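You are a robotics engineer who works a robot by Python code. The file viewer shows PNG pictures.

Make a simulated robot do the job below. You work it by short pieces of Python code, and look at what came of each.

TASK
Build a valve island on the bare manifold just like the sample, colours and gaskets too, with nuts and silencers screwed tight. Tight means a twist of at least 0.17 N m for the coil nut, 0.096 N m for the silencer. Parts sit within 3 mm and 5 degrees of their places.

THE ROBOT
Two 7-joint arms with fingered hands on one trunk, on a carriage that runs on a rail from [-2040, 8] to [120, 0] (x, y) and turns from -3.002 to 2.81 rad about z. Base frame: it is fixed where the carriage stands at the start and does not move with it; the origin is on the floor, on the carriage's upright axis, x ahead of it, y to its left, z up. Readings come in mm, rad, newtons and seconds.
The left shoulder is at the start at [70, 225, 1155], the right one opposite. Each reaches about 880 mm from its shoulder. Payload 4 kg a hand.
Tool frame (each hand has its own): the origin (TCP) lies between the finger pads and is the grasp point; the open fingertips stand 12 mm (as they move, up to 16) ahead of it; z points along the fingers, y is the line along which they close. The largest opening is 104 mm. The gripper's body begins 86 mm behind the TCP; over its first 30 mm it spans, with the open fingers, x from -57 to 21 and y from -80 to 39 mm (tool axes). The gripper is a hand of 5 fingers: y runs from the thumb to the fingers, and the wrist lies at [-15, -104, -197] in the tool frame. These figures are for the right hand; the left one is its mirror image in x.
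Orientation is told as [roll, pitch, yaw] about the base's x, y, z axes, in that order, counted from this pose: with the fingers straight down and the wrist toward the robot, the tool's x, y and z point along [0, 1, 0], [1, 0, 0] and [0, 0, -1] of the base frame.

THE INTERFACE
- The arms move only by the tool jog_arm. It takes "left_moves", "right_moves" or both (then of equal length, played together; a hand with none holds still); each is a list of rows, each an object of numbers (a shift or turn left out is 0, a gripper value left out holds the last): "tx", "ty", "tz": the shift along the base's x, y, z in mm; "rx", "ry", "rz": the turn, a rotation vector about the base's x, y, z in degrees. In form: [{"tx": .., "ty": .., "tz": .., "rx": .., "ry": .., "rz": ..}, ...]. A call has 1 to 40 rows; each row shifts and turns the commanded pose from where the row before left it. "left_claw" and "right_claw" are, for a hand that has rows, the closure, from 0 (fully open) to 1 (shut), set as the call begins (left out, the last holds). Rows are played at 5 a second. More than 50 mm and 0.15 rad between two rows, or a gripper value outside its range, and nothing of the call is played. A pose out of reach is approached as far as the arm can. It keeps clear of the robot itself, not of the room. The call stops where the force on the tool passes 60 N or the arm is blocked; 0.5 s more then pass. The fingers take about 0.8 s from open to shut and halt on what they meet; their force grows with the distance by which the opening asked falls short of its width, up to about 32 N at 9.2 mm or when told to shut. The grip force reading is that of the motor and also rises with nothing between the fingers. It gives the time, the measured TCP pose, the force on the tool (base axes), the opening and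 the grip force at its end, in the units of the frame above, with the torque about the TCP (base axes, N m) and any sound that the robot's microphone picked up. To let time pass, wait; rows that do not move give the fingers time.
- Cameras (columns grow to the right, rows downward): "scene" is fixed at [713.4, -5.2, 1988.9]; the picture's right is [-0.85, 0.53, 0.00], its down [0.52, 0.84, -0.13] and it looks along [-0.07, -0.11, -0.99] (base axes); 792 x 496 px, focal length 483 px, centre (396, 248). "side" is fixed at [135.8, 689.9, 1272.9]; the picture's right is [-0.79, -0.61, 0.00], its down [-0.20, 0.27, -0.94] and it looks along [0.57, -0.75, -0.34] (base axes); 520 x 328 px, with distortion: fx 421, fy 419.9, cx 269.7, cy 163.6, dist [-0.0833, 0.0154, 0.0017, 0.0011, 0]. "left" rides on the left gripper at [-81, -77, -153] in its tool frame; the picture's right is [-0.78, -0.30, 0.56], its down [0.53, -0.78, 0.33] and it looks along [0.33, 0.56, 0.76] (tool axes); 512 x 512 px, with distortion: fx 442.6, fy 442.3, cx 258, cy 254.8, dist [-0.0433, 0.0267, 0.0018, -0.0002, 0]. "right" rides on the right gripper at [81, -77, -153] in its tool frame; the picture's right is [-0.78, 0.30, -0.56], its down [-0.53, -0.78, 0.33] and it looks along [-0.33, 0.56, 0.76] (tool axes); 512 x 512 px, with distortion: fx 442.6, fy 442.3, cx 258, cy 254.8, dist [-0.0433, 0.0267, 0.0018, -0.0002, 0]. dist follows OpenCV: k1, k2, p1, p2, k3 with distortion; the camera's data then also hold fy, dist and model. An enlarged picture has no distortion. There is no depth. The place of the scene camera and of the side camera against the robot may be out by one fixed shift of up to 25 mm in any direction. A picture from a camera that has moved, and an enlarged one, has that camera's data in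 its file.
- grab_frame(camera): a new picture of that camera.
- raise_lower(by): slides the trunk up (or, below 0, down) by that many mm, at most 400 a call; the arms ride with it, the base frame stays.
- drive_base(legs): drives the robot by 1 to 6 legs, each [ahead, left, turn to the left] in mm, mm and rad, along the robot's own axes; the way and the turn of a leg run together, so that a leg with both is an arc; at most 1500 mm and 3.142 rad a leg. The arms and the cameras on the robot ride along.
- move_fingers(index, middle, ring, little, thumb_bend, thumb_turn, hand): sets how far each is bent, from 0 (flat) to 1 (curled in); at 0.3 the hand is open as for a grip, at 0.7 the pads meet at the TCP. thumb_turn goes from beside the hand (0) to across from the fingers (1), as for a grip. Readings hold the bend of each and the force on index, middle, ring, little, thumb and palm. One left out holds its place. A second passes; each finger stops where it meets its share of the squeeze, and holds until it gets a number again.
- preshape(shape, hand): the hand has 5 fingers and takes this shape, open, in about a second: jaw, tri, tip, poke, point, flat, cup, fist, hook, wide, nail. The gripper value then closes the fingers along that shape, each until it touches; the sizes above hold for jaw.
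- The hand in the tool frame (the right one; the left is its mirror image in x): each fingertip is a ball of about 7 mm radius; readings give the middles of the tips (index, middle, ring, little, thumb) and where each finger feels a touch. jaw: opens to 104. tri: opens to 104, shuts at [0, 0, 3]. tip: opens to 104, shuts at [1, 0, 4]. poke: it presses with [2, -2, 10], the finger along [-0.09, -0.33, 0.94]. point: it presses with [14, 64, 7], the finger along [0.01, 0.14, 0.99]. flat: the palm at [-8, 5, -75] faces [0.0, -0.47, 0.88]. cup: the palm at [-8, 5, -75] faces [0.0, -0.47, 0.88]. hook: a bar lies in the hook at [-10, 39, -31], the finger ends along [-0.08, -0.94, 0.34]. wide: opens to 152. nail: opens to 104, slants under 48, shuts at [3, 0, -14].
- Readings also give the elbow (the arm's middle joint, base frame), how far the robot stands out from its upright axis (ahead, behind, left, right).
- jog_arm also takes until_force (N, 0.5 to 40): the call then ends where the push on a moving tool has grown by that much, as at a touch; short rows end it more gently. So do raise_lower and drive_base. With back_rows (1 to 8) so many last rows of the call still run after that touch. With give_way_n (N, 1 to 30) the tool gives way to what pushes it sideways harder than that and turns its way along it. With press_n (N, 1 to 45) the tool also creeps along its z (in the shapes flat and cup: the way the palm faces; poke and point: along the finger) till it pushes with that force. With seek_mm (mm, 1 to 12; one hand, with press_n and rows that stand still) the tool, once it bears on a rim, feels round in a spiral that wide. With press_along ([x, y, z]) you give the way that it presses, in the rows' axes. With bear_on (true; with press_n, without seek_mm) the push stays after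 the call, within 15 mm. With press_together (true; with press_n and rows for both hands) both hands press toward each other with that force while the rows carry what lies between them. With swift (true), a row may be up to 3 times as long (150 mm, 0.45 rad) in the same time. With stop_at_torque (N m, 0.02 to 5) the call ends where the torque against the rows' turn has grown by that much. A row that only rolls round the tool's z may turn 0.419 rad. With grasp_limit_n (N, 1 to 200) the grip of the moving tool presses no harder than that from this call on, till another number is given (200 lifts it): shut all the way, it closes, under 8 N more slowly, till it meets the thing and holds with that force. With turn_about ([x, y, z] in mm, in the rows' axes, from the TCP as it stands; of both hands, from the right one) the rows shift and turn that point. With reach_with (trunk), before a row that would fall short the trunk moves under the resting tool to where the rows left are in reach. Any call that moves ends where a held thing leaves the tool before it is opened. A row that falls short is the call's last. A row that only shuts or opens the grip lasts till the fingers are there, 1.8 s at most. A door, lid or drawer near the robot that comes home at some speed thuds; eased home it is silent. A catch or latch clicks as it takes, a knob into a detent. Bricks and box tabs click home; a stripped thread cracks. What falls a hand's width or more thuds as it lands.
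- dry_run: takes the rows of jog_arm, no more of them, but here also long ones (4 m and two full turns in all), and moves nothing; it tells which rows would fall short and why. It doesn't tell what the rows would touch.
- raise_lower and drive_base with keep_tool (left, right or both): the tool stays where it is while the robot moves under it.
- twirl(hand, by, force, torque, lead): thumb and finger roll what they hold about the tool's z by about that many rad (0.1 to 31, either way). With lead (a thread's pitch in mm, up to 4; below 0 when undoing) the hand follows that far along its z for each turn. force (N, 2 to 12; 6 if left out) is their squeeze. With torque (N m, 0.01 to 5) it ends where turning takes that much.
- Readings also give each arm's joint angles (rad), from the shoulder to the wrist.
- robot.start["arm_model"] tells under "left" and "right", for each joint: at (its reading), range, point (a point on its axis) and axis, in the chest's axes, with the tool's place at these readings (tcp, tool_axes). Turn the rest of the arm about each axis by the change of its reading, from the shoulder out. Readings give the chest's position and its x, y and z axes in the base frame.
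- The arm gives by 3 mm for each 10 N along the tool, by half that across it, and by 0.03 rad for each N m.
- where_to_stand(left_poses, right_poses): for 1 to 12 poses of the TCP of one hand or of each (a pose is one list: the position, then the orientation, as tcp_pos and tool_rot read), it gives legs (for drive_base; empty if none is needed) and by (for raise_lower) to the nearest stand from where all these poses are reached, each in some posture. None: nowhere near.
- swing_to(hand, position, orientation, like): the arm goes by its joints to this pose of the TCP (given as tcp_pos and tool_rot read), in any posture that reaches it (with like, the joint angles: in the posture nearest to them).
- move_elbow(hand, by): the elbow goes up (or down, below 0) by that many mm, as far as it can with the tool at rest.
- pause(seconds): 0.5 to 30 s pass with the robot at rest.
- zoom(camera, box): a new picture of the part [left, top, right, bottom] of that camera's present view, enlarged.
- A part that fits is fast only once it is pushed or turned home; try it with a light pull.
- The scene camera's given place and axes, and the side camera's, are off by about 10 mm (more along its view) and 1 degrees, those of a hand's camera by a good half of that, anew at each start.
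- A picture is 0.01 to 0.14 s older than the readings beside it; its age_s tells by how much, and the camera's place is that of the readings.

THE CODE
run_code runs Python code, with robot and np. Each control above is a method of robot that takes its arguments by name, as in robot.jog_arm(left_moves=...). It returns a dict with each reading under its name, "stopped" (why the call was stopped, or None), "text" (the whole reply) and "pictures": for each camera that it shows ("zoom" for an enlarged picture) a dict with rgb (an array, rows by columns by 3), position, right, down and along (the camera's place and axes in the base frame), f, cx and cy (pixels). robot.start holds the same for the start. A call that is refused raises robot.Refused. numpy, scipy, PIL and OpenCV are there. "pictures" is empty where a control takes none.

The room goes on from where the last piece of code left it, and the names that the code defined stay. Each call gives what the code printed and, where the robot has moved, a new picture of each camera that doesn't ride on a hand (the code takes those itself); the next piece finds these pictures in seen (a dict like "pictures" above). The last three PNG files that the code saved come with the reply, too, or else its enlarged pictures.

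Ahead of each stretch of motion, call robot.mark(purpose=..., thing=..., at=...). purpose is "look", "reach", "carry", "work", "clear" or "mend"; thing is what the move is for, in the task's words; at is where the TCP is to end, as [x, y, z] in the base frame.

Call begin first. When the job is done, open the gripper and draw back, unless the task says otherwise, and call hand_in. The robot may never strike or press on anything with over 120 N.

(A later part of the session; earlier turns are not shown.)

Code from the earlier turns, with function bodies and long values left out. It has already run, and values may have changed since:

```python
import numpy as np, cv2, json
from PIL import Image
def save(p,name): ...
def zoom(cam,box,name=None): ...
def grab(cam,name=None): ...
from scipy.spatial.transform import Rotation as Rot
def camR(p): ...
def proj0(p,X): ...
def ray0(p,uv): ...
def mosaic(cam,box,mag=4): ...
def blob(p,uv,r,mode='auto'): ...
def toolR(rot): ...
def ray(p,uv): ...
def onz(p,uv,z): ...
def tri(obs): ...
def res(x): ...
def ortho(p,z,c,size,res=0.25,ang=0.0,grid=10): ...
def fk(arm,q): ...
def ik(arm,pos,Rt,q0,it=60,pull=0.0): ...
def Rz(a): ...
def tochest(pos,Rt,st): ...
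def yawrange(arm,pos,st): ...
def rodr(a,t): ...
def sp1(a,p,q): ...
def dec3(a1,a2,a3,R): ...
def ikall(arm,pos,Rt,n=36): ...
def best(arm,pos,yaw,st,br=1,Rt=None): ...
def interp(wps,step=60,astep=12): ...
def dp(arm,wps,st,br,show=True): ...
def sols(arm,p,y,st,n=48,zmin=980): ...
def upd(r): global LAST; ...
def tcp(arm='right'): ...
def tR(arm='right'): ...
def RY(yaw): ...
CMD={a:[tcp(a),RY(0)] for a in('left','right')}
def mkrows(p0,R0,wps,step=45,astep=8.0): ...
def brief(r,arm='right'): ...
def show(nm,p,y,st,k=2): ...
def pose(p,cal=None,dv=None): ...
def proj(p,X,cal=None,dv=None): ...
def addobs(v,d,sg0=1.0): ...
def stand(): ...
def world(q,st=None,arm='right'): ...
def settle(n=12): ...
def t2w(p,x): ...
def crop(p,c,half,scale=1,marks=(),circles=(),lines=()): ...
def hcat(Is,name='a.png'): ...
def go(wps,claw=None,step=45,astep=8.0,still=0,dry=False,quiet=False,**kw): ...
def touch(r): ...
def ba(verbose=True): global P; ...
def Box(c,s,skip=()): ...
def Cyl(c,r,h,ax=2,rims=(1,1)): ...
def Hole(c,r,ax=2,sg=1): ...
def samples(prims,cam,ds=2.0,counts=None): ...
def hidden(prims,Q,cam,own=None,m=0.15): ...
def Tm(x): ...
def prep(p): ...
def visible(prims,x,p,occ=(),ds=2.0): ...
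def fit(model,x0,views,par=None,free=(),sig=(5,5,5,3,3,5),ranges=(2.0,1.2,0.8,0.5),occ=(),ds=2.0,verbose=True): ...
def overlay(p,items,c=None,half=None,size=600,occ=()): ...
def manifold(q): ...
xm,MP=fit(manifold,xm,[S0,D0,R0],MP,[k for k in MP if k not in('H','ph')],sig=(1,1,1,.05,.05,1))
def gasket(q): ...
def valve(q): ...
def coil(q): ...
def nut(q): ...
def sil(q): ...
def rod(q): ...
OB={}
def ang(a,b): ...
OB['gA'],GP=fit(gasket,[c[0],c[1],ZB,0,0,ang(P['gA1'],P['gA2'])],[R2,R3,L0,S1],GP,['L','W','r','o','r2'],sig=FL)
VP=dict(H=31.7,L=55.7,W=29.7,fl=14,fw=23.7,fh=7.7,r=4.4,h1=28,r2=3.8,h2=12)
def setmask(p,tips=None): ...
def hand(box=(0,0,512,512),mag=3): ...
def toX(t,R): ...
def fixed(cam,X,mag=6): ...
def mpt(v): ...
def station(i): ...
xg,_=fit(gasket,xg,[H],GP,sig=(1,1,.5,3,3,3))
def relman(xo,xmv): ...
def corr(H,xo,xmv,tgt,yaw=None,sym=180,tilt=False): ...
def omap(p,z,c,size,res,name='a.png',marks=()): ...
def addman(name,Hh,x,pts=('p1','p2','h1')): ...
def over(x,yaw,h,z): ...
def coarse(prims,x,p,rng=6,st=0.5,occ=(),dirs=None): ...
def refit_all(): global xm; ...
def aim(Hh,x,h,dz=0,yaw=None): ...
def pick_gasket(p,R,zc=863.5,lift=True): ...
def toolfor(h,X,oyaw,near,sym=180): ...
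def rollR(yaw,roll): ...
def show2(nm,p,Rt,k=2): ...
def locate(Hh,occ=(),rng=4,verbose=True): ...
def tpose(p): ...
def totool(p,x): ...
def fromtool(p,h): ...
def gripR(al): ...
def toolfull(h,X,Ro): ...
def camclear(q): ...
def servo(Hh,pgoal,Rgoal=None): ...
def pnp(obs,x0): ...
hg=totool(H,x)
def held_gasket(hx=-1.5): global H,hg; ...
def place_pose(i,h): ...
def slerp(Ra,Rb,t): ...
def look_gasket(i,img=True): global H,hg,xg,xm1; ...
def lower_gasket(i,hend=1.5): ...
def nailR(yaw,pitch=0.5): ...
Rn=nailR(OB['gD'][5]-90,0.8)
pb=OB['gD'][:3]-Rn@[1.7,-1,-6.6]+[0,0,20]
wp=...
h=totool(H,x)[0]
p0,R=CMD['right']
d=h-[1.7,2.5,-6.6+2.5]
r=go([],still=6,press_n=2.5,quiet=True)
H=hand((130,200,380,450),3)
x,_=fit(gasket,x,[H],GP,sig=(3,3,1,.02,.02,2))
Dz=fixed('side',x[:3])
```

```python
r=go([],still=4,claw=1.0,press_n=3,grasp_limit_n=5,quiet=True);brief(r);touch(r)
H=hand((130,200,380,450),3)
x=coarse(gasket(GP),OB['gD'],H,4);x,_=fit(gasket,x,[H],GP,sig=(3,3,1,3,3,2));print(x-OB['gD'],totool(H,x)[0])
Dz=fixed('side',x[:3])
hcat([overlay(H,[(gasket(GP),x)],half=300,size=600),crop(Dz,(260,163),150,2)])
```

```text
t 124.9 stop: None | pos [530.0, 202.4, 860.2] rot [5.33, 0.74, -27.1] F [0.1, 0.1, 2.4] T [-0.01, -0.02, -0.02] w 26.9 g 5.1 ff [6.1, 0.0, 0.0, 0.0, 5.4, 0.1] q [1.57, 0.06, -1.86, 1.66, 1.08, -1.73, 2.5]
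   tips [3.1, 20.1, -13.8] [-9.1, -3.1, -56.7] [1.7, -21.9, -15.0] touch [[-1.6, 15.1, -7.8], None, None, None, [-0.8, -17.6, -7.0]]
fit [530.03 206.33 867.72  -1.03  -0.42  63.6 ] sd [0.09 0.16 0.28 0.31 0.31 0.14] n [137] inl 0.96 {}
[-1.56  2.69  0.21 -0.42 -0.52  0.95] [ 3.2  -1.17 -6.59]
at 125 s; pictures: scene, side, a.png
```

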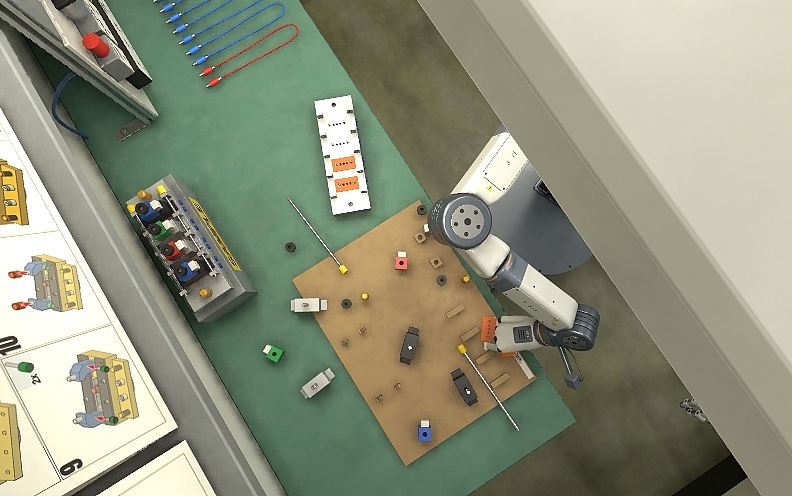

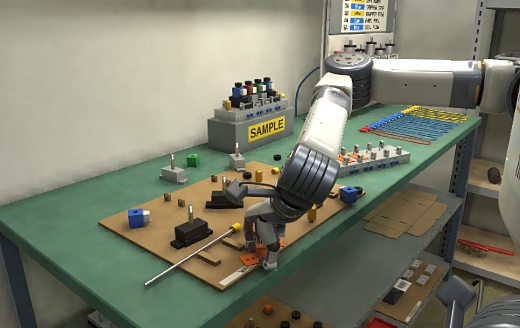

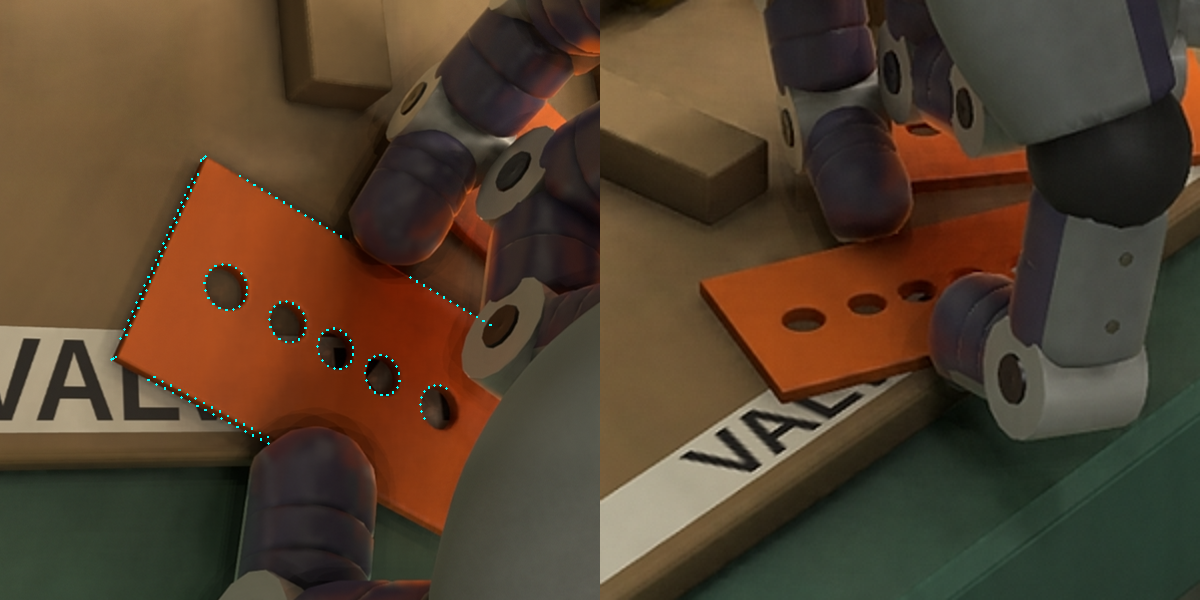

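```python
robot.mark(purpose='carry',thing='gasket',at=[*map(float,station(3)[:2]),886])
r=go([(CMD['right'][0]+[0,0,16],None)],step=8,grasp_limit_n=3,quiet=True);brief(r);touch(r)
if not r['stopped']:
    x=held_gasket(3)
    p0,R=CMD['right'];p,Rn=place_pose(3,18);print(p)
    wp=[(p0+[14,-10,24],None,30),((600,120,925),slerp(R,Rn,.15)),((650,-20,930),slerp(R,Rn,.45)),((655,-200,930),slerp(R,Rn,.8)),((620,-350,925),Rn),(p+[2,5,18],Rn),(p,Rn,19)]
    r=go(wp,still=1,step=48,quiet=True);brief(r);touch(r)
    if not r['stopped']: look_gasket(3)
```

```text
t 125.8 stop: None | pos [530.2, 202.9, 876.6] rot [5.27, 0.8, -27.04] F [0.1, 0.1, -0.1] T [0.0, -0.02, 0.0] w 26.2 g 3.2 ff [3.8, 0.1, 0.1, 0.0, 3.9, 0.0] q [1.59, 0.07, -1.84, 1.68, 1.09, -1.75, 2.48]
   tips [1.8, 20.2, -12.6] [-9.3, -2.7, -54.8] [1.7, -21.9, -15.0] touch [[-0.9, 14.7, -8.0], None, None, None, [-0.3, -16.5, -7.7]]
fit [528.41 204.86 881.09  -0.46   1.51  62.59] sd [0.11 0.2  0.35 0.36 0.44 0.2 ] n [135] inl 0.81 {}
in hand [ 3.01 -1.06 -6.17]
[ 604.97 -403.54  900.5 ]
t 130.2 stop: None | pos [604.6, -402.6, 899.0] rot [5.44, 0.86, 67.49] F [0.5, -0.9, -0.7] T [0.01, 0.01, 0.04] w 25.6 g 2.7 ff [2.2, 0.1, 0.1, 0.0, 2.3, 0.0] q [1.82, 1.76, -1.94, 1.49, 2.16, -1.26, -1.19]
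   tips [2.8, 20.3, -14.0] [-8.8, -2.5, -53.7] [3.1, -23.0, -13.7] touch [[-2.3, 15.6, -8.3], None, None, None, [-0.6, -16.4, -7.0]]
view shift [ 1.45  0.46 -0.78] [ 0.02 -0.11  0.11] true tcp [ 603.37 -401.73  898.59] cmd [ 604.97 -403.54  900.5 ]
gasket rel. station [ -2.27   0.73  14.69  -1.52   8.22 179.59] in hand [ 3.03 -1.35 -4.74]
at 130 s; pictures: scene, side, a.png
```

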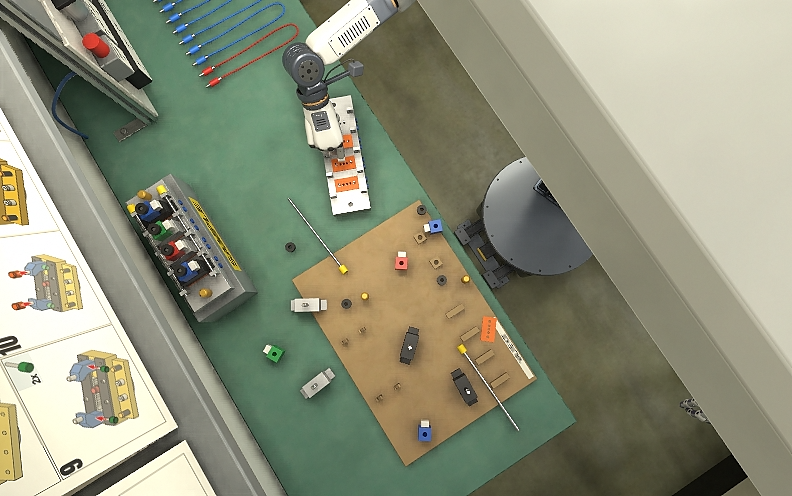

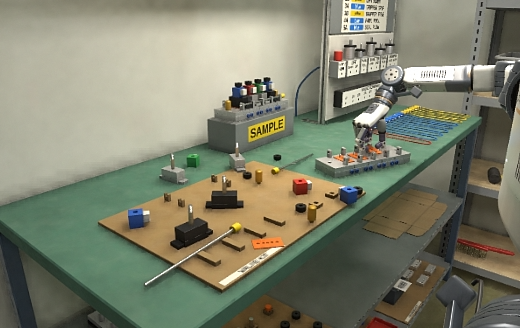

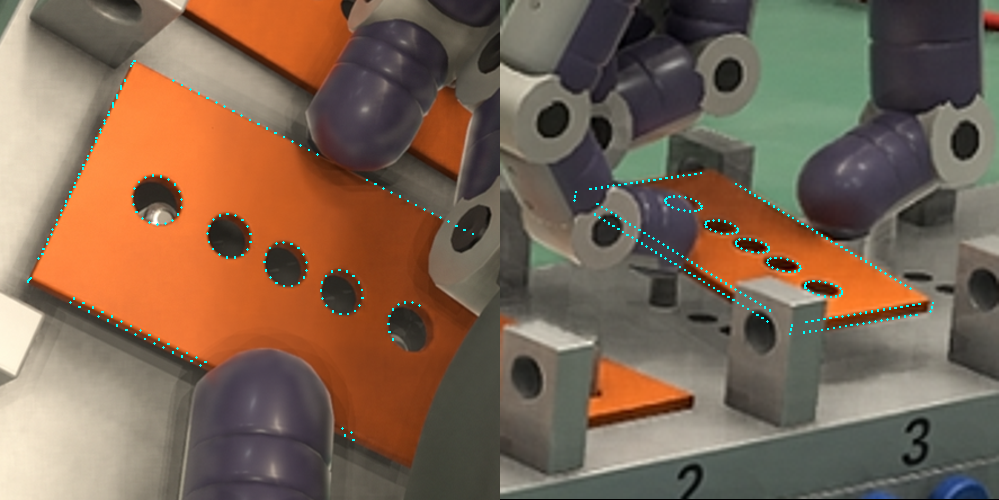

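```python
def lower_gasket(i,hend=2.0,h0=15.5):
    rel=relman(xg,xm)-[0,(2.5-i)*50,0,0,0,0];dy=-((rel[5]+90)%180-90)
    p0,R=CMD['right'];d=Rz(np.radians(xm[5]))@np.array([-rel[0],-rel[1],0])*1.12;Rn=Rz(np.radians(dy))@R
    d+=(R-Rn)@hg[0]*[1,1,0]
    r=go([(p0+d+[0,0,-(rel[2]-h0)],Rn),(p0+d+[0,0,-(rel[2]-h0+1)],Rn),(p0+d+[0,0,-(rel[2]-hend)],Rn,2.8)],until_force=2.0,quiet=True);brief(r);touch(r)
lower_gasket(3);look_gasket(3)
```

```text
t 131.9 stop: stopped in row 6 (right hand): the force on the tool changed by as much as was asked; the commanded pose now lies on the row's line, as far along as the tool got | pos [605.8, -404.0, 895.3] rot [5.39, 0.86, 67.95] F [-1.7, -0.3, -0.7] T [0.06, -0.01, 0.0] w 26.2 g 2.9 ff [2.9, 0.0, 0.0, 0.0, 3.8, 0.0] q [1.82, 1.75, -1.95, 1.47, 2.17, -1.25, -1.22]
   tips [2.8, 20.3, -14.0] [-8.8, -2.5, -53.7] [3.1, -23.0, -13.7] touch [[-2.8, 14.5, -8.4], None, None, None, [-1.6, -16.9, -7.3]]
view shift [1.94 0.63 0.25] [-0.08 -0.06  0.05] true tcp [ 606.2  -403.22  894.38] cmd [ 605.8 -404.   895.3]
gasket rel. station [  0.49   0.32  10.87  -1.74   5.08 179.64] in hand [ 3.51 -1.48 -5.09]
at 132 s; pictures: scene, side, a.png
```

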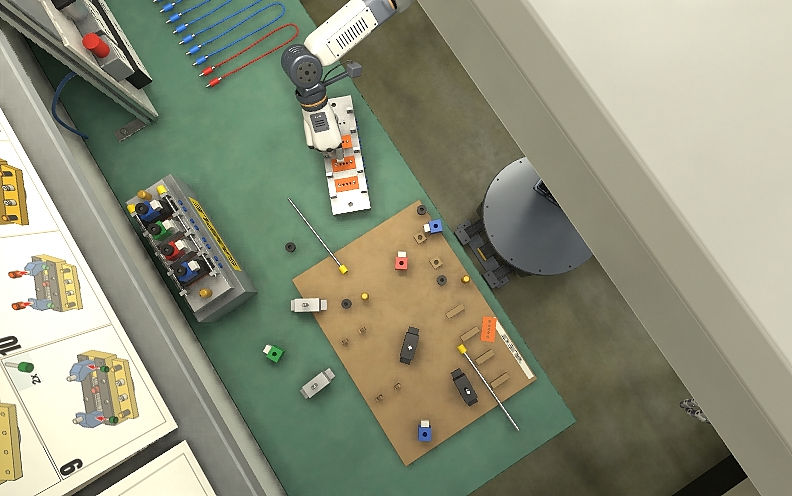

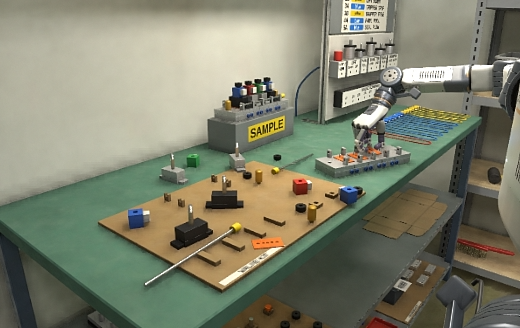

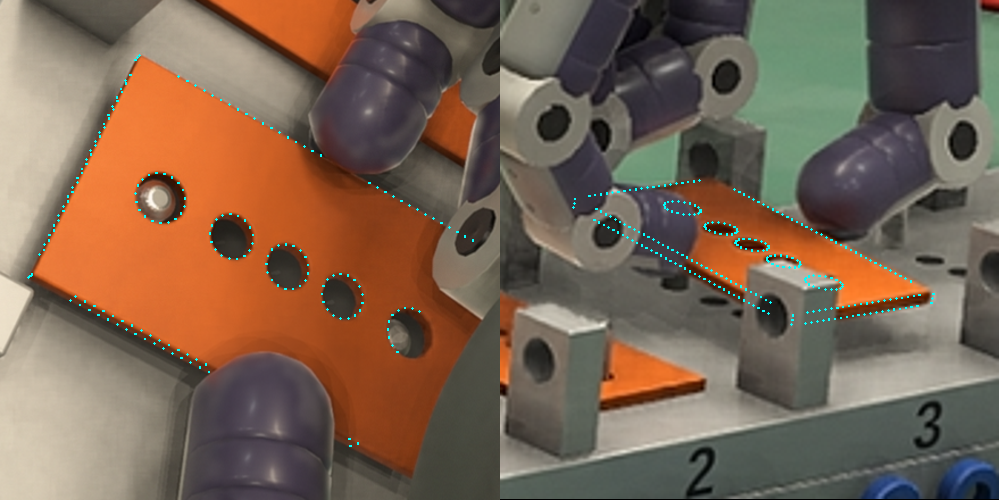

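```python
p0,R=CMD['right'];d=Rz(np.radians(xm[5]))@np.array([-0.9,-0.1,0])
r=go([(p0+d+[0,0,-0.8],None),(p0+d+[0,0,-8.5],None,2.5)],until_force=2.5,quiet=True);brief(r);touch(r)
look_gasket(3)
```

```text
t 133.9 stop: stopped in row 5 (right hand): the force on the tool changed by as much as was asked; the commanded pose now lies on the row's line, as far along as the tool got | pos [605.7, -404.3, 886.1] rot [5.39, 0.86, 67.95] F [-1.4, -0.7, -0.2] T [0.04, -0.03, -0.01] w 27.2 g 3.3 ff [3.9, 0.0, 0.2, 0.1, 3.5, 0.0] q [1.8, 1.74, -1.96, 1.47, 2.18, -1.24, -1.23]
   tips [2.8, 20.3, -14.0] [-8.8, -2.5, -53.7] [3.5, -21.5, -14.5] touch [[-1.7, 16.4, -8.6], None, [-30.7, 21.3, -28.3], None, [-0.5, -16.1, -6.8]]
view shift [ 0.09  0.98 -1.01] [-0.09 -0.09  0.04] true tcp [ 605.86 -403.78  887.16] cmd [ 605.7 -404.3  886.1]
gasket rel. station [   0.57    0.47    4.43    0.7     0.28 -179.76] in hand [ 3.38 -0.68 -5.9 ]
at 134 s; pictures: scene, side, a.png
```

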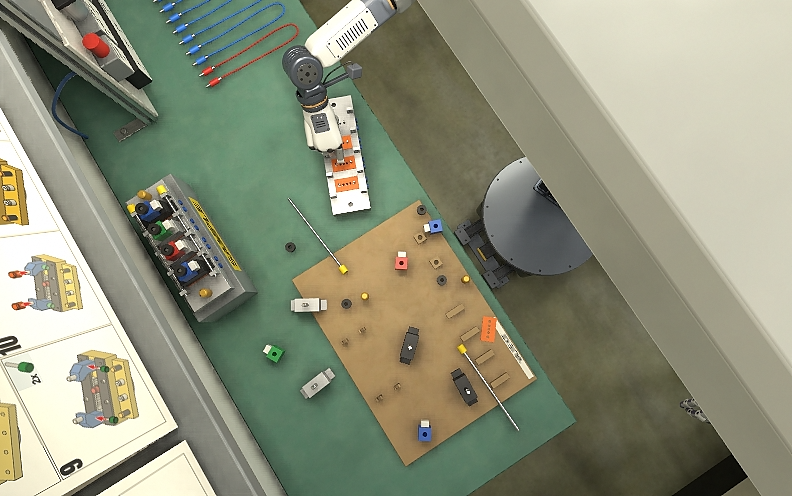

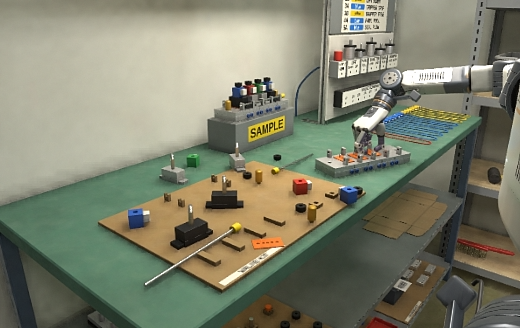

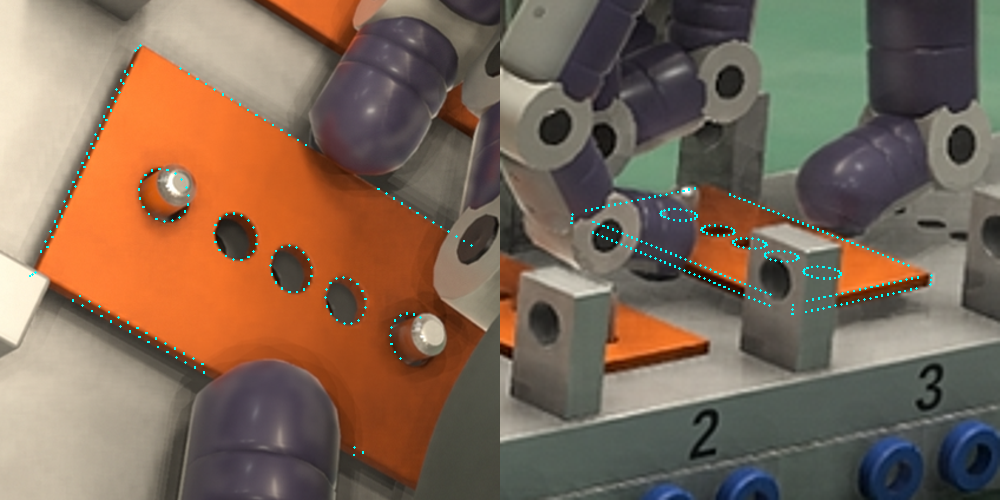

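```python
p0,R=CMD['right']
Rn=nailR(OB['gC'][5]-90,0.5)
pb=OB['gC'][:3]-Rn@[15.5,0.5,-6.6]+[0,0,20];print(pb)
wp=[(p0+[0,0,14],None,14),(p0+[3,8,48],None),((660,-200,955),slerp(R,Rn,.35)),((620,0,955),slerp(R,Rn,.72)),((pb[0]+8,pb[1]-25,945),Rn),(pb+[0,0,25],Rn),(pb,Rn,25)]
t=robot.dry_run(right_moves=mkrows(p0,R,wp)[0])['text'];print(t.split('right fingertips')[0])
if t.startswith('every row'):
    robot.mark(purpose='clear',thing='gasket',at=[float(p0[0]),float(p0[1]),900])
    r=go([],still=1,claw=0.63,quiet=True)
    robot.mark(purpose='reach',thing='gasket',at=[float(pb[0]),float(pb[1]),861])
    r=go(wp,still=1,quiet=True);brief(r);touch(r)
    H=hand((60,180,400,512),3)
    x=coarse(gasket(GP),OB['gC'],H,4);x,_=fit(gasket,x,[H],GP,sig=(3,3,1,.02,.02,2));print(x-OB['gC'],totool(H,x)[0])
    Sz=fixed('scene',station(3))
    hcat([overlay(H,[(gasket(GP),x)],half=330,size=500),crop(Sz,(396,248),200,1.25)])
```

```text
[536.22 143.77 879.61]
every row is in reach

t 139.3 stop: None | pos [536.5, 143.4, 882.1] rot [4.87, 0.34, -41.2] F [-0.5, 0.6, -0.2] T [-0.01, -0.01, 0.04] w 37.8 g 0.1 ff [0.0, 0.0, 0.0, 0.0, 0.0, 0.0] q [1.68, 0.14, -1.92, 1.76, 1.27, -1.77, 2.72]
   tips [1.9, 26.1, -13.6] [-8.5, -4.4, -48.4] [2.2, -28.3, -14.8] touch None
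fit [546.66 154.56 867.34  -0.63   0.06  49.25] sd [0.04 0.09 0.18 0.03 0.02 0.1 ] n [192] inl 0.90 {}
[ 0.21 -0.01 -0.19 -0.01 -0.    0.51] [14.03  1.97 14.19]
at 139 s; pictures: scene, side, a.png
```

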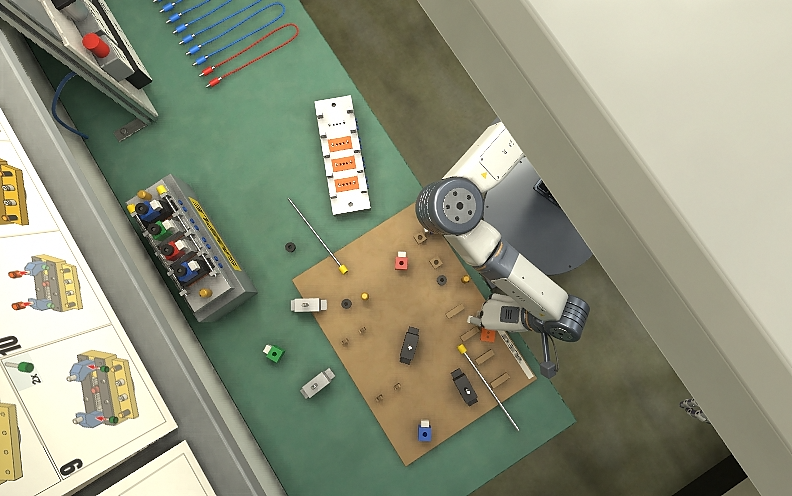

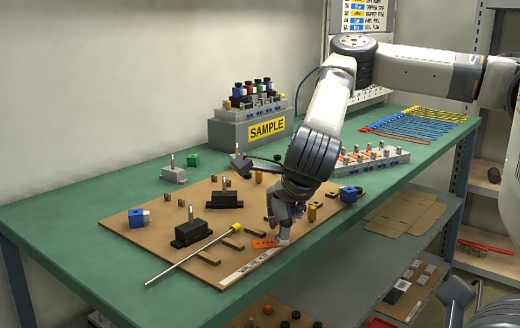

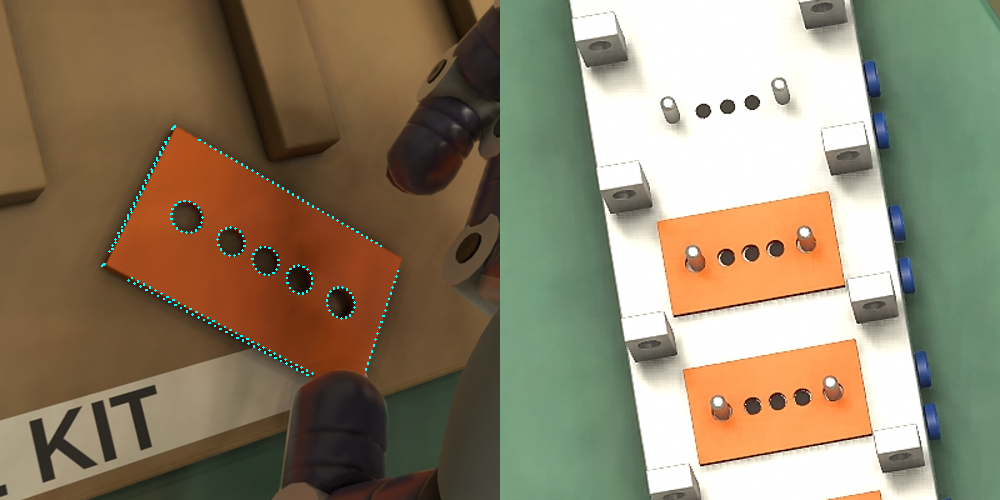

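```python
h=totool(H,x)[0];p0,R=CMD['right']
d=h-[15.3,-0.5,-6.6+2.0]
r=go([(p0+R@[d[0],d[1],d[2]*0.4],None),(p0+R@d,None)],step=12,quiet=True);brief(r)
r=go([],still=5,press_n=3,quiet=True);brief(r);touch(r)
tz=[q for q in r['right_touch'] if q]
if all(q[2]>-9.5 for q in tz):
    r=go([],still=3,claw=1.0,press_n=3,grasp_limit_n=5,quiet=True);brief(r);touch(r)
    e=Rz(np.radians(x[5]))@[1,0,0];pC=CMD['right'][0].copy()
    robot.mark(purpose='work',thing='gasket',at=[float(a) for a in pC-17*e])
    r=go([(pC+[0,0,1.2],None),(pC-17.3*e+[0,0,1.2],None,6)],grasp_limit_n=3.5,quiet=True);brief(r);touch(r)
    H=hand((60,180,400,512),3)
    x2=x.copy();x2[:3]-=17.3*e;x2=coarse(gasket(GP),x2,H,4);x2,_=fit(gasket,x2,[H],GP,sig=(3,3,1,2,2,3));print(x2-x,totool(H,x2)[0])
    overlay(H,[(gasket(GP),x2)],half=330,size=500).save('a.png')
```

```text
t 140.2 stop: None | pos [538.1, 143.5, 862.0] rot [4.87, 0.34, -41.2] F [0.5, 0.6, 0.2] T [0.03, 0.01, 0.01] w 37.8 g 0.1 ff [0.0, 0.1, 0.1, 0.0, 0.1, 0.0] q [1.67, 0.14, -1.96, 1.75, 1.25, -1.73, 2.73]
t 141.8 stop: None | pos [539.2, 142.8, 860.1] rot [4.93, 0.4, -41.2] F [0.4, 0.6, 2.4] T [-0.02, -0.07, 0.02] w 40.0 g 0.0 ff [2.2, 0.0, 0.0, 0.1, 0.4, 0.0] q [1.66, 0.14, -1.96, 1.75, 1.25, -1.73, 2.73]
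   tips [1.9, 26.1, -13.6] [-8.5, -4.4, -48.4] [1.0, -26.3, -15.0] touch [[4.6, 22.4, -7.0], None, None, None, [-1.2, -22.1, -7.2]]
t 142.9 stop: None | pos [539.2, 142.8, 860.2] rot [4.93, 0.4, -41.2] F [-0.3, -0.5, 2.5] T [-0.04, 0.01, 0.0] w 27.2 g 4.8 ff [6.4, 0.0, 0.0, 0.1, 5.1, 0.1] q [1.66, 0.14, -1.96, 1.75, 1.25, -1.73, 2.73]
   tips [1.8, 19.4, -14.5] [-8.6, -3.5, -50.2] [1.8, -21.8, -14.5] touch [[0.4, 16.1, -7.8], None, None, None, [-2.0, -16.2, -6.3]]
t 144.2 stop: None | pos [526.7, 129.2, 861.4] rot [4.93, 0.4, -41.2] F [0.2, -0.8, 1.2] T [-0.01, -0.04, -0.02] w 26.3 g 3.5 ff [4.6, 0.0, 0.0, 0.1, 4.0, 0.0] q [1.66, 0.16, -1.96, 1.82, 1.25, -1.75, 2.77]
   tips [2.0, 20.0, -13.0] [-8.9, -2.8, -55.2] [1.8, -21.8, -14.5] touch [[-0.5, 14.7, -8.7], None, None, None, [-1.1, -16.9, -7.3]]
fit [535.92 141.94 868.01  -1.24   0.    49.88] sd [0.05 0.16 0.28 0.3  0.26 0.12] n [176] inl 0.88 {}
[-10.74 -12.63   0.68  -0.61  -0.06   0.63] [15.49 -1.5  -5.07]
at 144 s; pictures: scene, side, a.png
```

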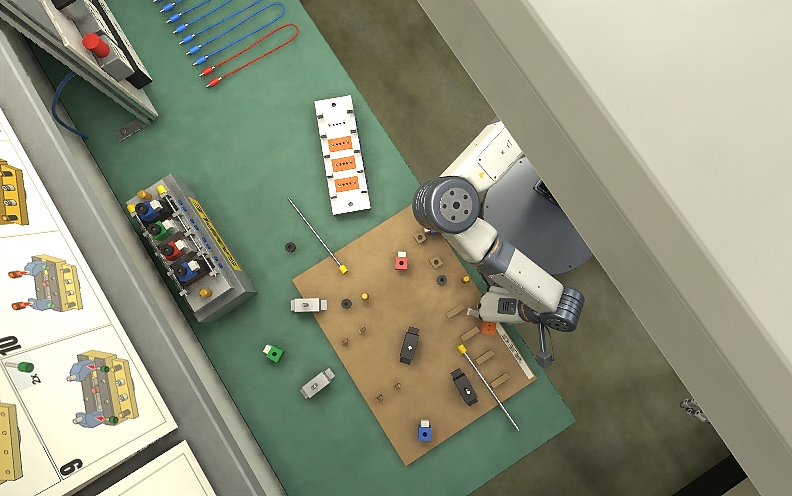

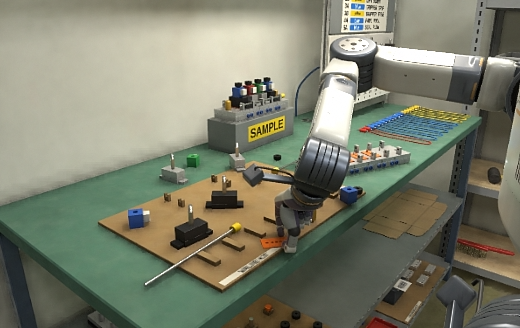

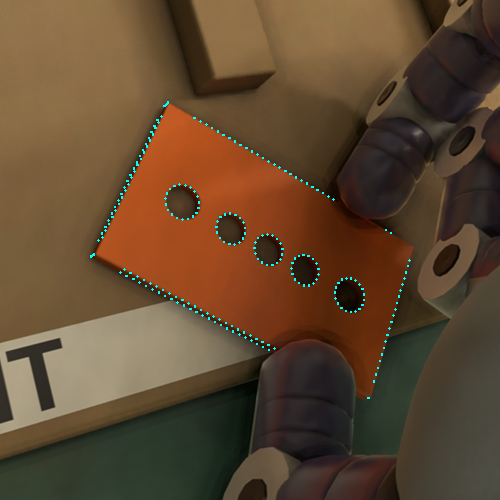

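```python
robot.mark(purpose='reach',thing='gasket',at=[float(a) for a in pC])
r=go([],still=1,claw=0.63,quiet=True);brief(r)
p0=CMD['right'][0]
r=go([(p0+[0,0,2]+4*e,None),(p0+[0,0,2]+17.0*e,None,7)],still=1,quiet=True);brief(r);touch(r)
H=hand((130,200,380,450),3)
x=coarse(gasket(GP),x2,H,4);x,_=fit(gasket,x,[H],GP,sig=(3,3,1,.02,.02,2));print(x-x2,totool(H,x)[0])
overlay(H,[(gasket(GP),x)],half=300,size=500).save('a.png')
```

```text
t 145.6 stop: None | pos [526.6, 128.8, 861.7] rot [4.93, 0.4, -41.2] F [-0.5, 0.5, 0.0] T [-0.01, -0.01, -0.02] w 39.7 g 0.0 ff [0.6, 0.0, 0.0, 0.0, 0.1, 0.0] q [1.67, 0.16, -1.96, 1.82, 1.25, -1.75, 2.77]
t 146.7 stop: None | pos [539.9, 142.8, 862.7] rot [4.76, 0.4, -41.08] F [0.2, 0.7, -0.2] T [-0.01, -0.01, -0.03] w 40.2 g 0.0 ff [0.0, 0.0, 0.0, 0.0, 0.0, 0.0] q [1.66, 0.14, -1.95, 1.75, 1.25, -1.74, 2.72]
   tips [0.5, 26.9, -14.8] [-9.2, -4.0, -47.2] [1.1, -28.1, -15.3] touch None
fit [537.29 141.1  868.04  -1.24   0.    49.27] sd [0.04 0.12 0.21 0.02 0.02 0.12] n [138] inl 0.96 {}
[ 1.37 -0.83  0.03  0.   -0.   -0.61] [-1.98 -1.17 -5.24]
at 147 s; pictures: scene, side, a.png
```

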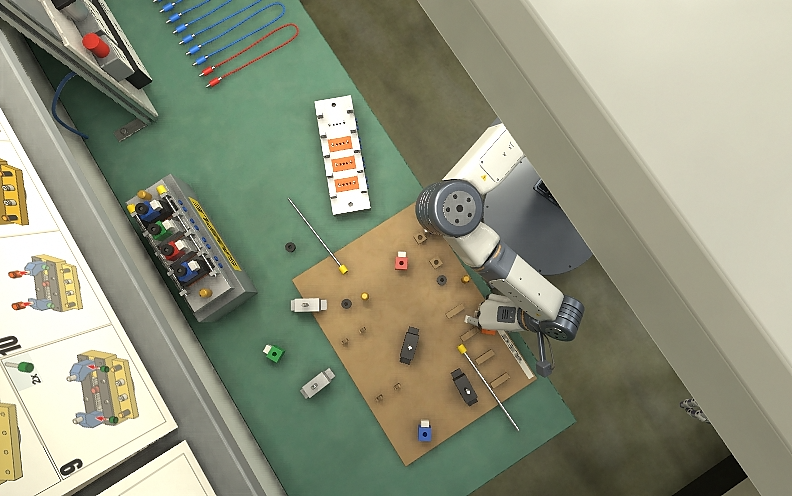

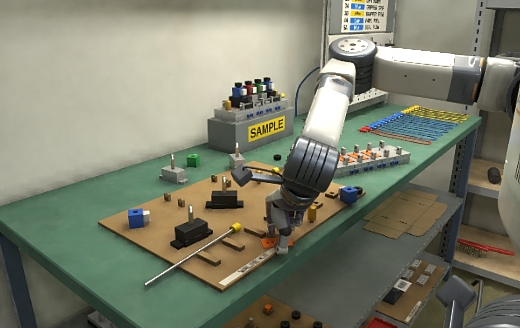

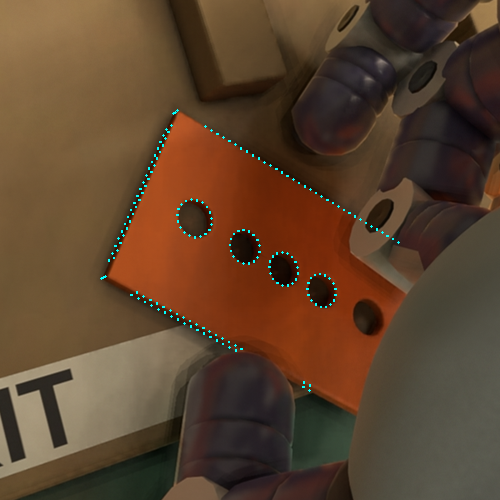

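```python
r=go([],still=5,press_n=3.5,quiet=True);brief(r);touch(r)
r=go([],still=4,claw=1.0,press_n=3.5,grasp_limit_n=5,quiet=True);brief(r);touch(r)
robot.mark(purpose='carry',thing='gasket',at=[*map(float,station(4)[:2]),886])
r=go([(CMD['right'][0]+[0,0,16],None)],step=8,grasp_limit_n=3,quiet=True);brief(r);touch(r)
if not r['stopped']:
    x=held_gasket(-2)
    if hg[0][2]<-5.9:
        p0,R=CMD['right'];p,Rn=place_pose(4,18.5);print(p)
        wp=[(p0+[14,-10,24],None,30),((600,80,925),slerp(R,Rn,.15)),((650,-40,930),slerp(R,Rn,.45)),((655,-210,930),slerp(R,Rn,.8)),((606,-390,925),Rn),(p+[2,5,18],Rn),(p,Rn,19)]
        r=go(wp,still=1,step=49,astep=8.4,quiet=True);brief(r);touch(r)
        if not r['stopped']: look_gasket(4)
```

```text
t 148.1 stop: None | pos [538.5, 142.1, 860.8] rot [4.87, 0.23, -41.2] F [0.4, -0.4, 4.0] T [-0.05, -0.06, 0.0] w 40.1 g 0.1 ff [3.0, 0.0, 0.1, 0.0, 0.2, 0.1] q [1.66, 0.14, -1.95, 1.75, 1.24, -1.74, 2.73]
   tips [1.5, 25.1, -14.1] [-9.2, -4.0, -47.2] [0.3, -26.6, -14.5] touch [[4.8, 22.6, -7.2], None, None, None, None]
t 149.7 stop: None | pos [539.1, 142.5, 861.5] rot [4.93, 0.4, -41.25] F [-0.7, -0.5, 3.5] T [-0.02, -0.01, -0.06] w 27.3 g 4.6 ff [7.0, 0.0, 0.1, 0.0, 5.9, 0.0] q [1.66, 0.14, -1.95, 1.75, 1.24, -1.74, 2.73]
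   tips [2.6, 20.0, -13.8] [-8.7, -3.5, -54.7] [2.8, -21.6, -15.0] touch [[0.5, 16.0, -7.8], None, None, None, [-1.1, -16.8, -7.6]]
t 150.6 stop: None | pos [539.5, 142.7, 875.3] rot [4.76, 0.52, -41.08] F [0.5, 0.1, -0.1] T [0.0, -0.03, -0.03] w 26.7 g 3.3 ff [3.2, 0.1, 0.0, 0.1, 3.4, 0.0] q [1.68, 0.15, -1.93, 1.76, 1.26, -1.76, 2.72]
   tips [2.3, 19.7, -12.8] [-10.0, -2.8, -55.1] [2.8, -21.6, -15.0] touch [[-1.0, 15.9, -8.0], None, None, None, [-1.3, -16.4, -7.3]]
fit [537.24 142.61 882.97   0.4    1.46  48.4 ] sd [0.07 0.3  0.45 0.44 0.42 0.21] n [119] inl 0.92 {}
in hand [-1.71 -1.22 -7.5 ]
[ 581.35 -447.69  900.1 ]
t 155.1 stop: None | pos [581.3, -447.0, 899.6] rot [5.04, 0.23, 67.72] F [0.2, 0.7, 0.2] T [0.01, 0.0, 0.0] w 26.5 g 3.0 ff [2.4, 0.0, 0.1, 0.0, 2.4, 0.1] q [2.02, 1.86, -2.03, 1.43, 2.09, -1.4, -1.26]
   tips [3.2, 19.4, -12.6] [-9.1, -3.0, -54.2] [2.8, -21.6, -15.0] touch [[-2.6, 13.8, -7.8], None, None, None, [-1.0, -16.7, -7.9]]
view shift [ 0.25  0.14 -0.41] [ 0.02 -0.05  0.08] true tcp [ 582.02 -446.73  898.85] cmd [ 581.35 -447.69  900.1 ]
gasket rel. station [   0.57    1.45   16.25   -0.01    7.64 -179.25] in hand [-2.11 -0.87 -6.53]
at 155 s; pictures: scene, side, a.png
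```

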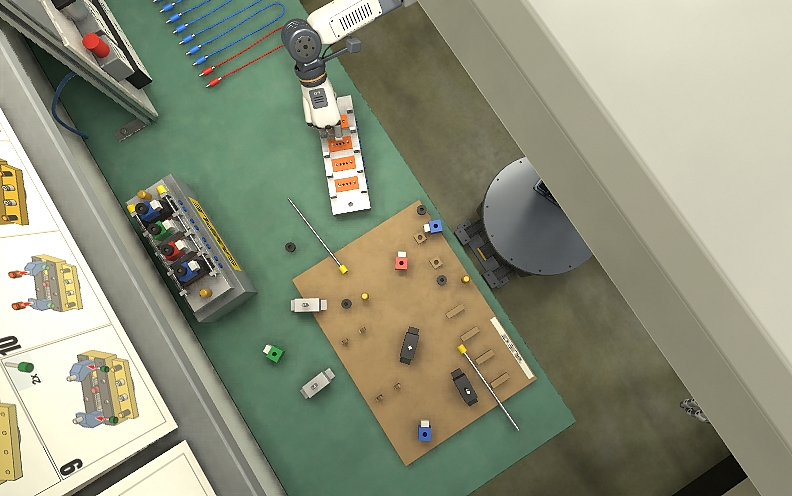

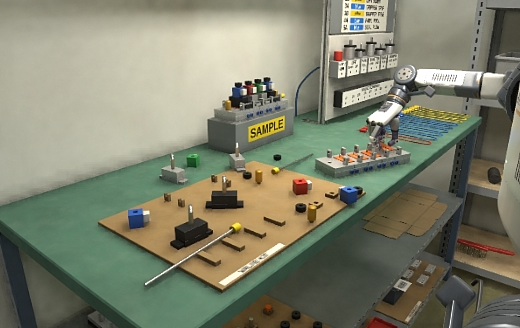

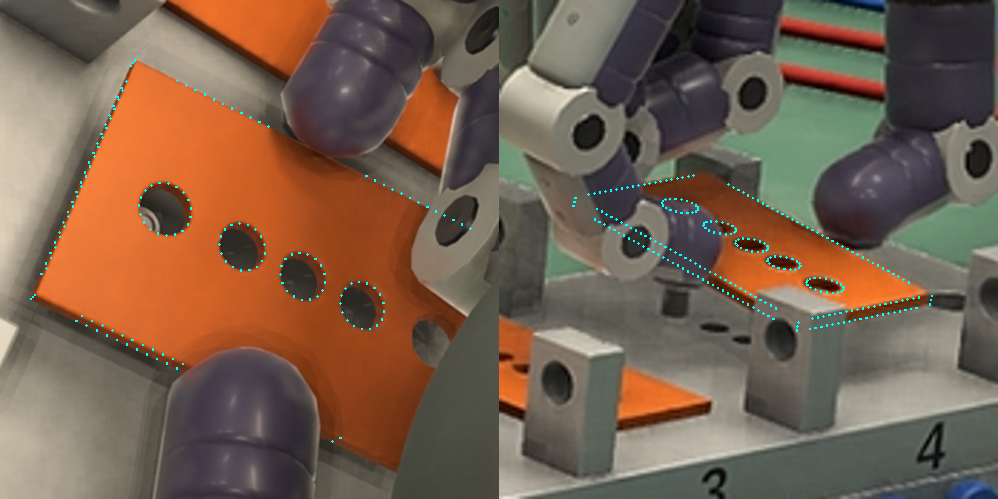

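```python
lower_gasket(4,hend=3.5);look_gasket(4)
```

```text
t 156.5 stop: stopped in row 5 (right hand): the force on the tool changed by as much as was asked; the commanded pose now lies on the row's line, as far along as the tool got | pos [580.6, -446.9, 894.7] rot [4.98, 0.11, 67.21] F [0.2, 0.3, -0.6] T [-0.03, -0.01, 0.05] w 26.6 g 3.3 ff [3.0, 0.0, 0.0, 0.0, 2.9, 0.0] q [2.01, 1.86, -2.04, 1.43, 2.09, -1.39, -1.27]
   tips [3.2, 20.2, -13.8] [-9.1, -3.0, -54.2] [2.8, -21.6, -15.0] touch [[-0.9, 14.9, -8.5], None, None, None, [-0.8, -17.2, -8.5]]
view shift [ 0.45 -0.13 -0.68] [ 0.01 -0.04  0.05] true tcp [ 580.57 -447.56  894.65] cmd [ 580.6 -446.9  894.7]
gasket rel. station [  -0.49    0.08   12.07    0.15    3.57 -179.54] in hand [-2.08 -0.9  -6.55]
at 157 s; pictures: scene, side, a.png
```

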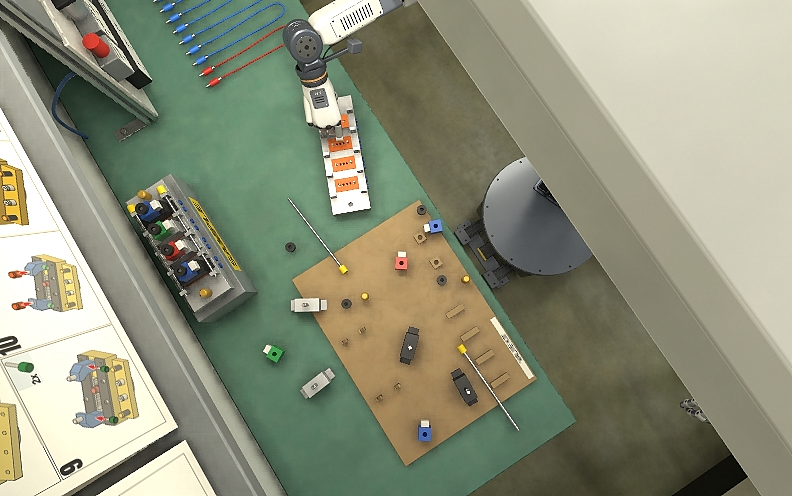

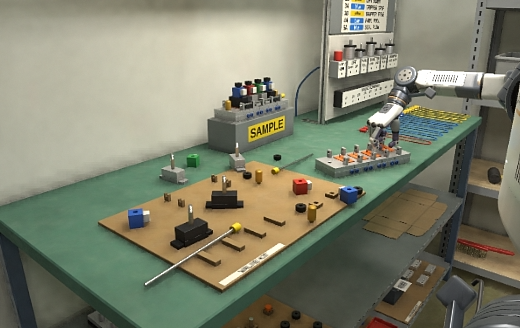

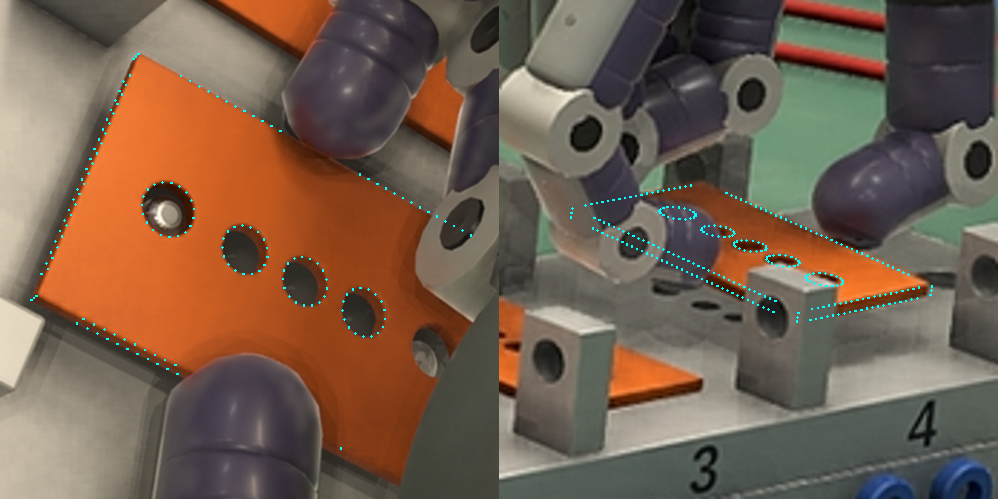

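```python
p0,R=CMD['right'];d=Rz(np.radians(xm[5]))@np.array([0.4,0,0])
r=go([(p0+d+[0,0,-1.0],None),(p0+d+[0,0,-8.5],None,2.5)],until_force=3,quiet=True);brief(r);touch(r)
look_gasket(4,img=False)
rel=relman(xg,xm)
if rel[2]<7:
    robot.mark(purpose='clear',thing='gasket',at=[float(p0[0]),float(p0[1]),900])
    r=go([],still=1,claw=0.63,quiet=True)
    p0,R=CMD['right'];yk=OB['K1'][5];Rn=RY(yk);pb=np.r_[OB['K1'][:2],975]
    wp=[(p0+[0,0,14],None,14),(p0+[5,10,50],None),((650,-250,975),slerp(R,Rn,.4)),((705,20,985),Rn),(pb,Rn)]
    robot.mark(purpose='reach',thing='black valve',at=[float(pb[0]),float(pb[1]),892])
    r=go(wp,step=49,quiet=True);brief(r)
    r=upd(robot.preshape(shape='tri',hand='right'));brief(r);print(r['right_fingertips'])
    Sz=fixed('scene',mpt((0,0,0)),4);Dz=fixed('side',mpt((0,0,0)),4)
    for i in(1,2,3,4):
        x,_=fit(gasket,np.r_[station(i),0,0,xm[5]],[Sz,Dz],GP,sig=(1,1,1,2,2,2),occ=[(manifold(MP),xm)],verbose=False);print(i,relman(x,xm)-[0,(2.5-i)*50,0,0,0,0])
    Image.fromarray(Dz['rgb']).resize((900,568),Image.BICUBIC).save('a.png')
```

```text
t 157.6 stop: None | pos [580.8, -447.7, 886.9] rot [4.98, 0.11, 67.21] F [-0.3, 0.0, 1.7] T [0.01, -0.05, -0.02] w 26.6 g 2.7 ff [2.9, 0.0, 1.8, 0.0, 2.9, 0.0] q [2.01, 1.86, -2.06, 1.42, 2.1, -1.36, -1.28]
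   tips [3.2, 20.2, -13.8] [-9.1, -3.0, -54.2] [2.8, -21.6, -15.0] touch [[-0.2, 15.5, -8.2], None, [-30.2, 10.9, -34.5], None, [-1.0, -16.8, -7.7]]
view shift [1.43 0.91 0.86] [-0.11 -0.06 -0.  ] true tcp [ 580.83 -447.65  887.34] cmd [ 580.97 -447.05  886.2 ]
gasket rel. station [  -0.23    0.09    4.73   -0.03    3.69 -179.63] in hand [-2.07 -0.9  -6.52]
t 162.3 stop: None | pos [719.7, 83.7, 973.9] rot [0.0, 0.0, 41.42] F [0.3, 0.2, 0.6] T [0.0, 0.02, 0.02] w 37.5 g 0.1 ff [0.1, 0.0, 0.1, 0.0, 0.0, 0.0] q [1.87, 0.68, -1.95, 1.6, 1.42, -0.83, 0.66]
t 163.2 stop: None | pos [719.8, 84.0, 973.8] rot [0.0, 0.0, 41.42] F [0.3, 0.1, -1.2] T [0.01, -0.01, 0.02] w 92.8 g 0.0 ff [0.1, 0.0, 0.1, 0.0, 0.1, 0.1] q [1.87, 0.68, -1.95, 1.6, 1.42, -0.83, 0.66]
[[7.7, 58.9, 3.8], [-9.1, 53.2, 3.6], [-24.7, -6.1, -56.3], [-37.2, -7.5, -61.8], [0.1, -58.0, 1.8]]
1 [ 0.58  0.61  0.66 -0.97 -0.24 -0.01]
2 [-0.04  0.34  0.65 -0.82 -0.13  0.1 ]
3 [ 0.48  0.34  0.57 -0.09 -0.08  0.21]
4 [ 0.17  0.15  0.58 -0.47 -0.08  0.98]
at 163 s; pictures: scene, side, a.png
```

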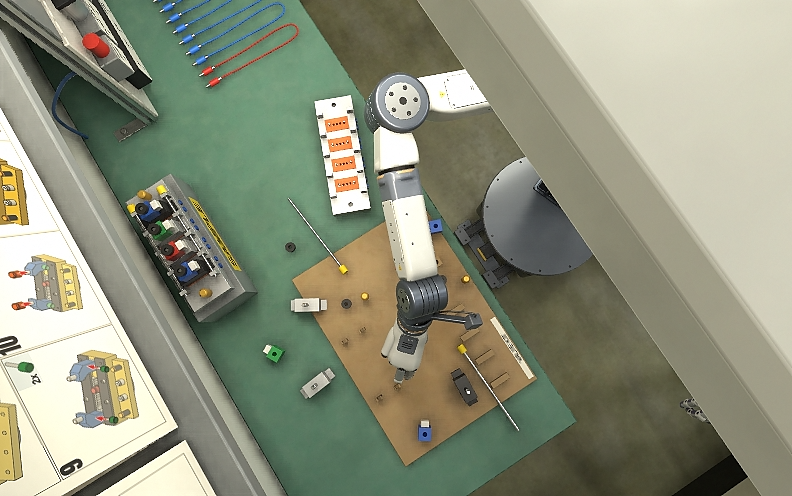

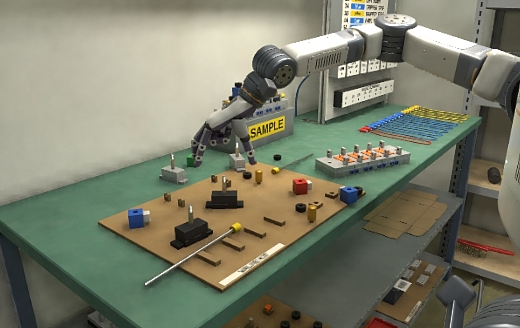

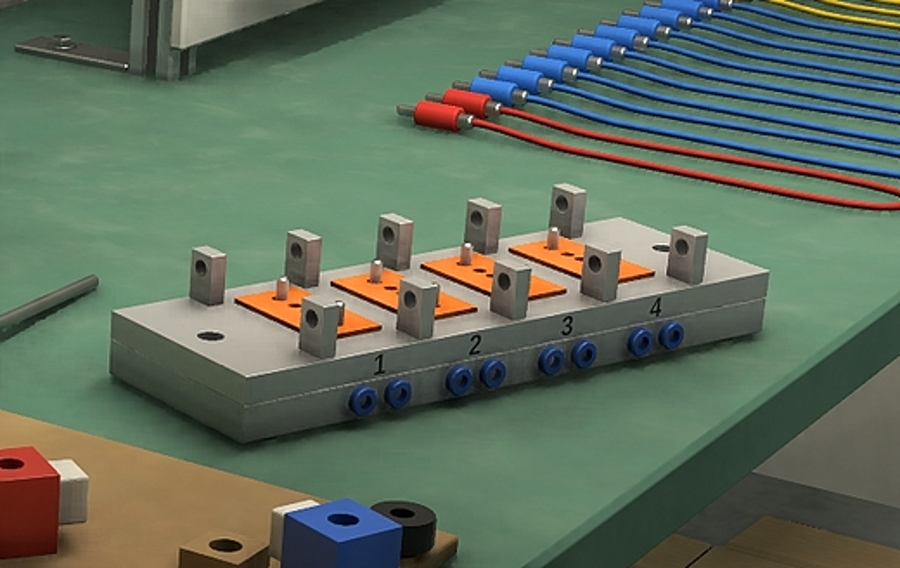

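```python
def see(model,par,x0,rng=4,sig=(3,3,1,.02,.02,2),box=(20,120,400,512),occ=()):
    global H
    H=hand(box,3);x=coarse(model(par),x0,H,rng,occ=occ);x,_=fit(model,x,[H],par,sig=sig,occ=occ,verbose=False)
    h=totool(H,x);print('seen',x,'vs',(x-x0),'in tool',h[0]);return x
robot.mark(purpose='reach',thing='black valve',at=[float(pb[0]),float(pb[1]),892])
r=go([(np.r_[OB['K1'][:2],917],None)],claw=0.31,grasp_limit_n=15,step=25,still=1,quiet=True);brief(r);print(r['right_fingertips'])
x=see(valve,VP,OB['K1'])
overlay(H,[(valve(VP),x)],size=600).save('a.png')
```

```text
t 164.6 stop: None | pos [721.9, 82.9, 916.3] rot [0.0, 0.0, 41.42] F [-0.6, 0.0, 0.5] T [-0.03, -0.01, -0.03] w 77.1 g 5.7 ff [0.1, 0.1, 0.0, 0.0, 0.0, 0.0] q [1.78, 0.67, -2.0, 1.59, 1.31, -0.74, 0.73]
[[7.6, 45.3, 4.4], [-8.7, 43.9, 2.4], [-24.7, -6.1, -56.3], [-35.5, -8.6, -61.5], [0.1, -44.9, 2.6]]
seen [720.4   86.61 866.17   0.19   0.18  41.31] vs [-1.02  0.64 -1.15  0.99  0.25 -0.12] in tool [ 0.27  1.68 49.4 ]
at 165 s; pictures: scene, side, a.png
```

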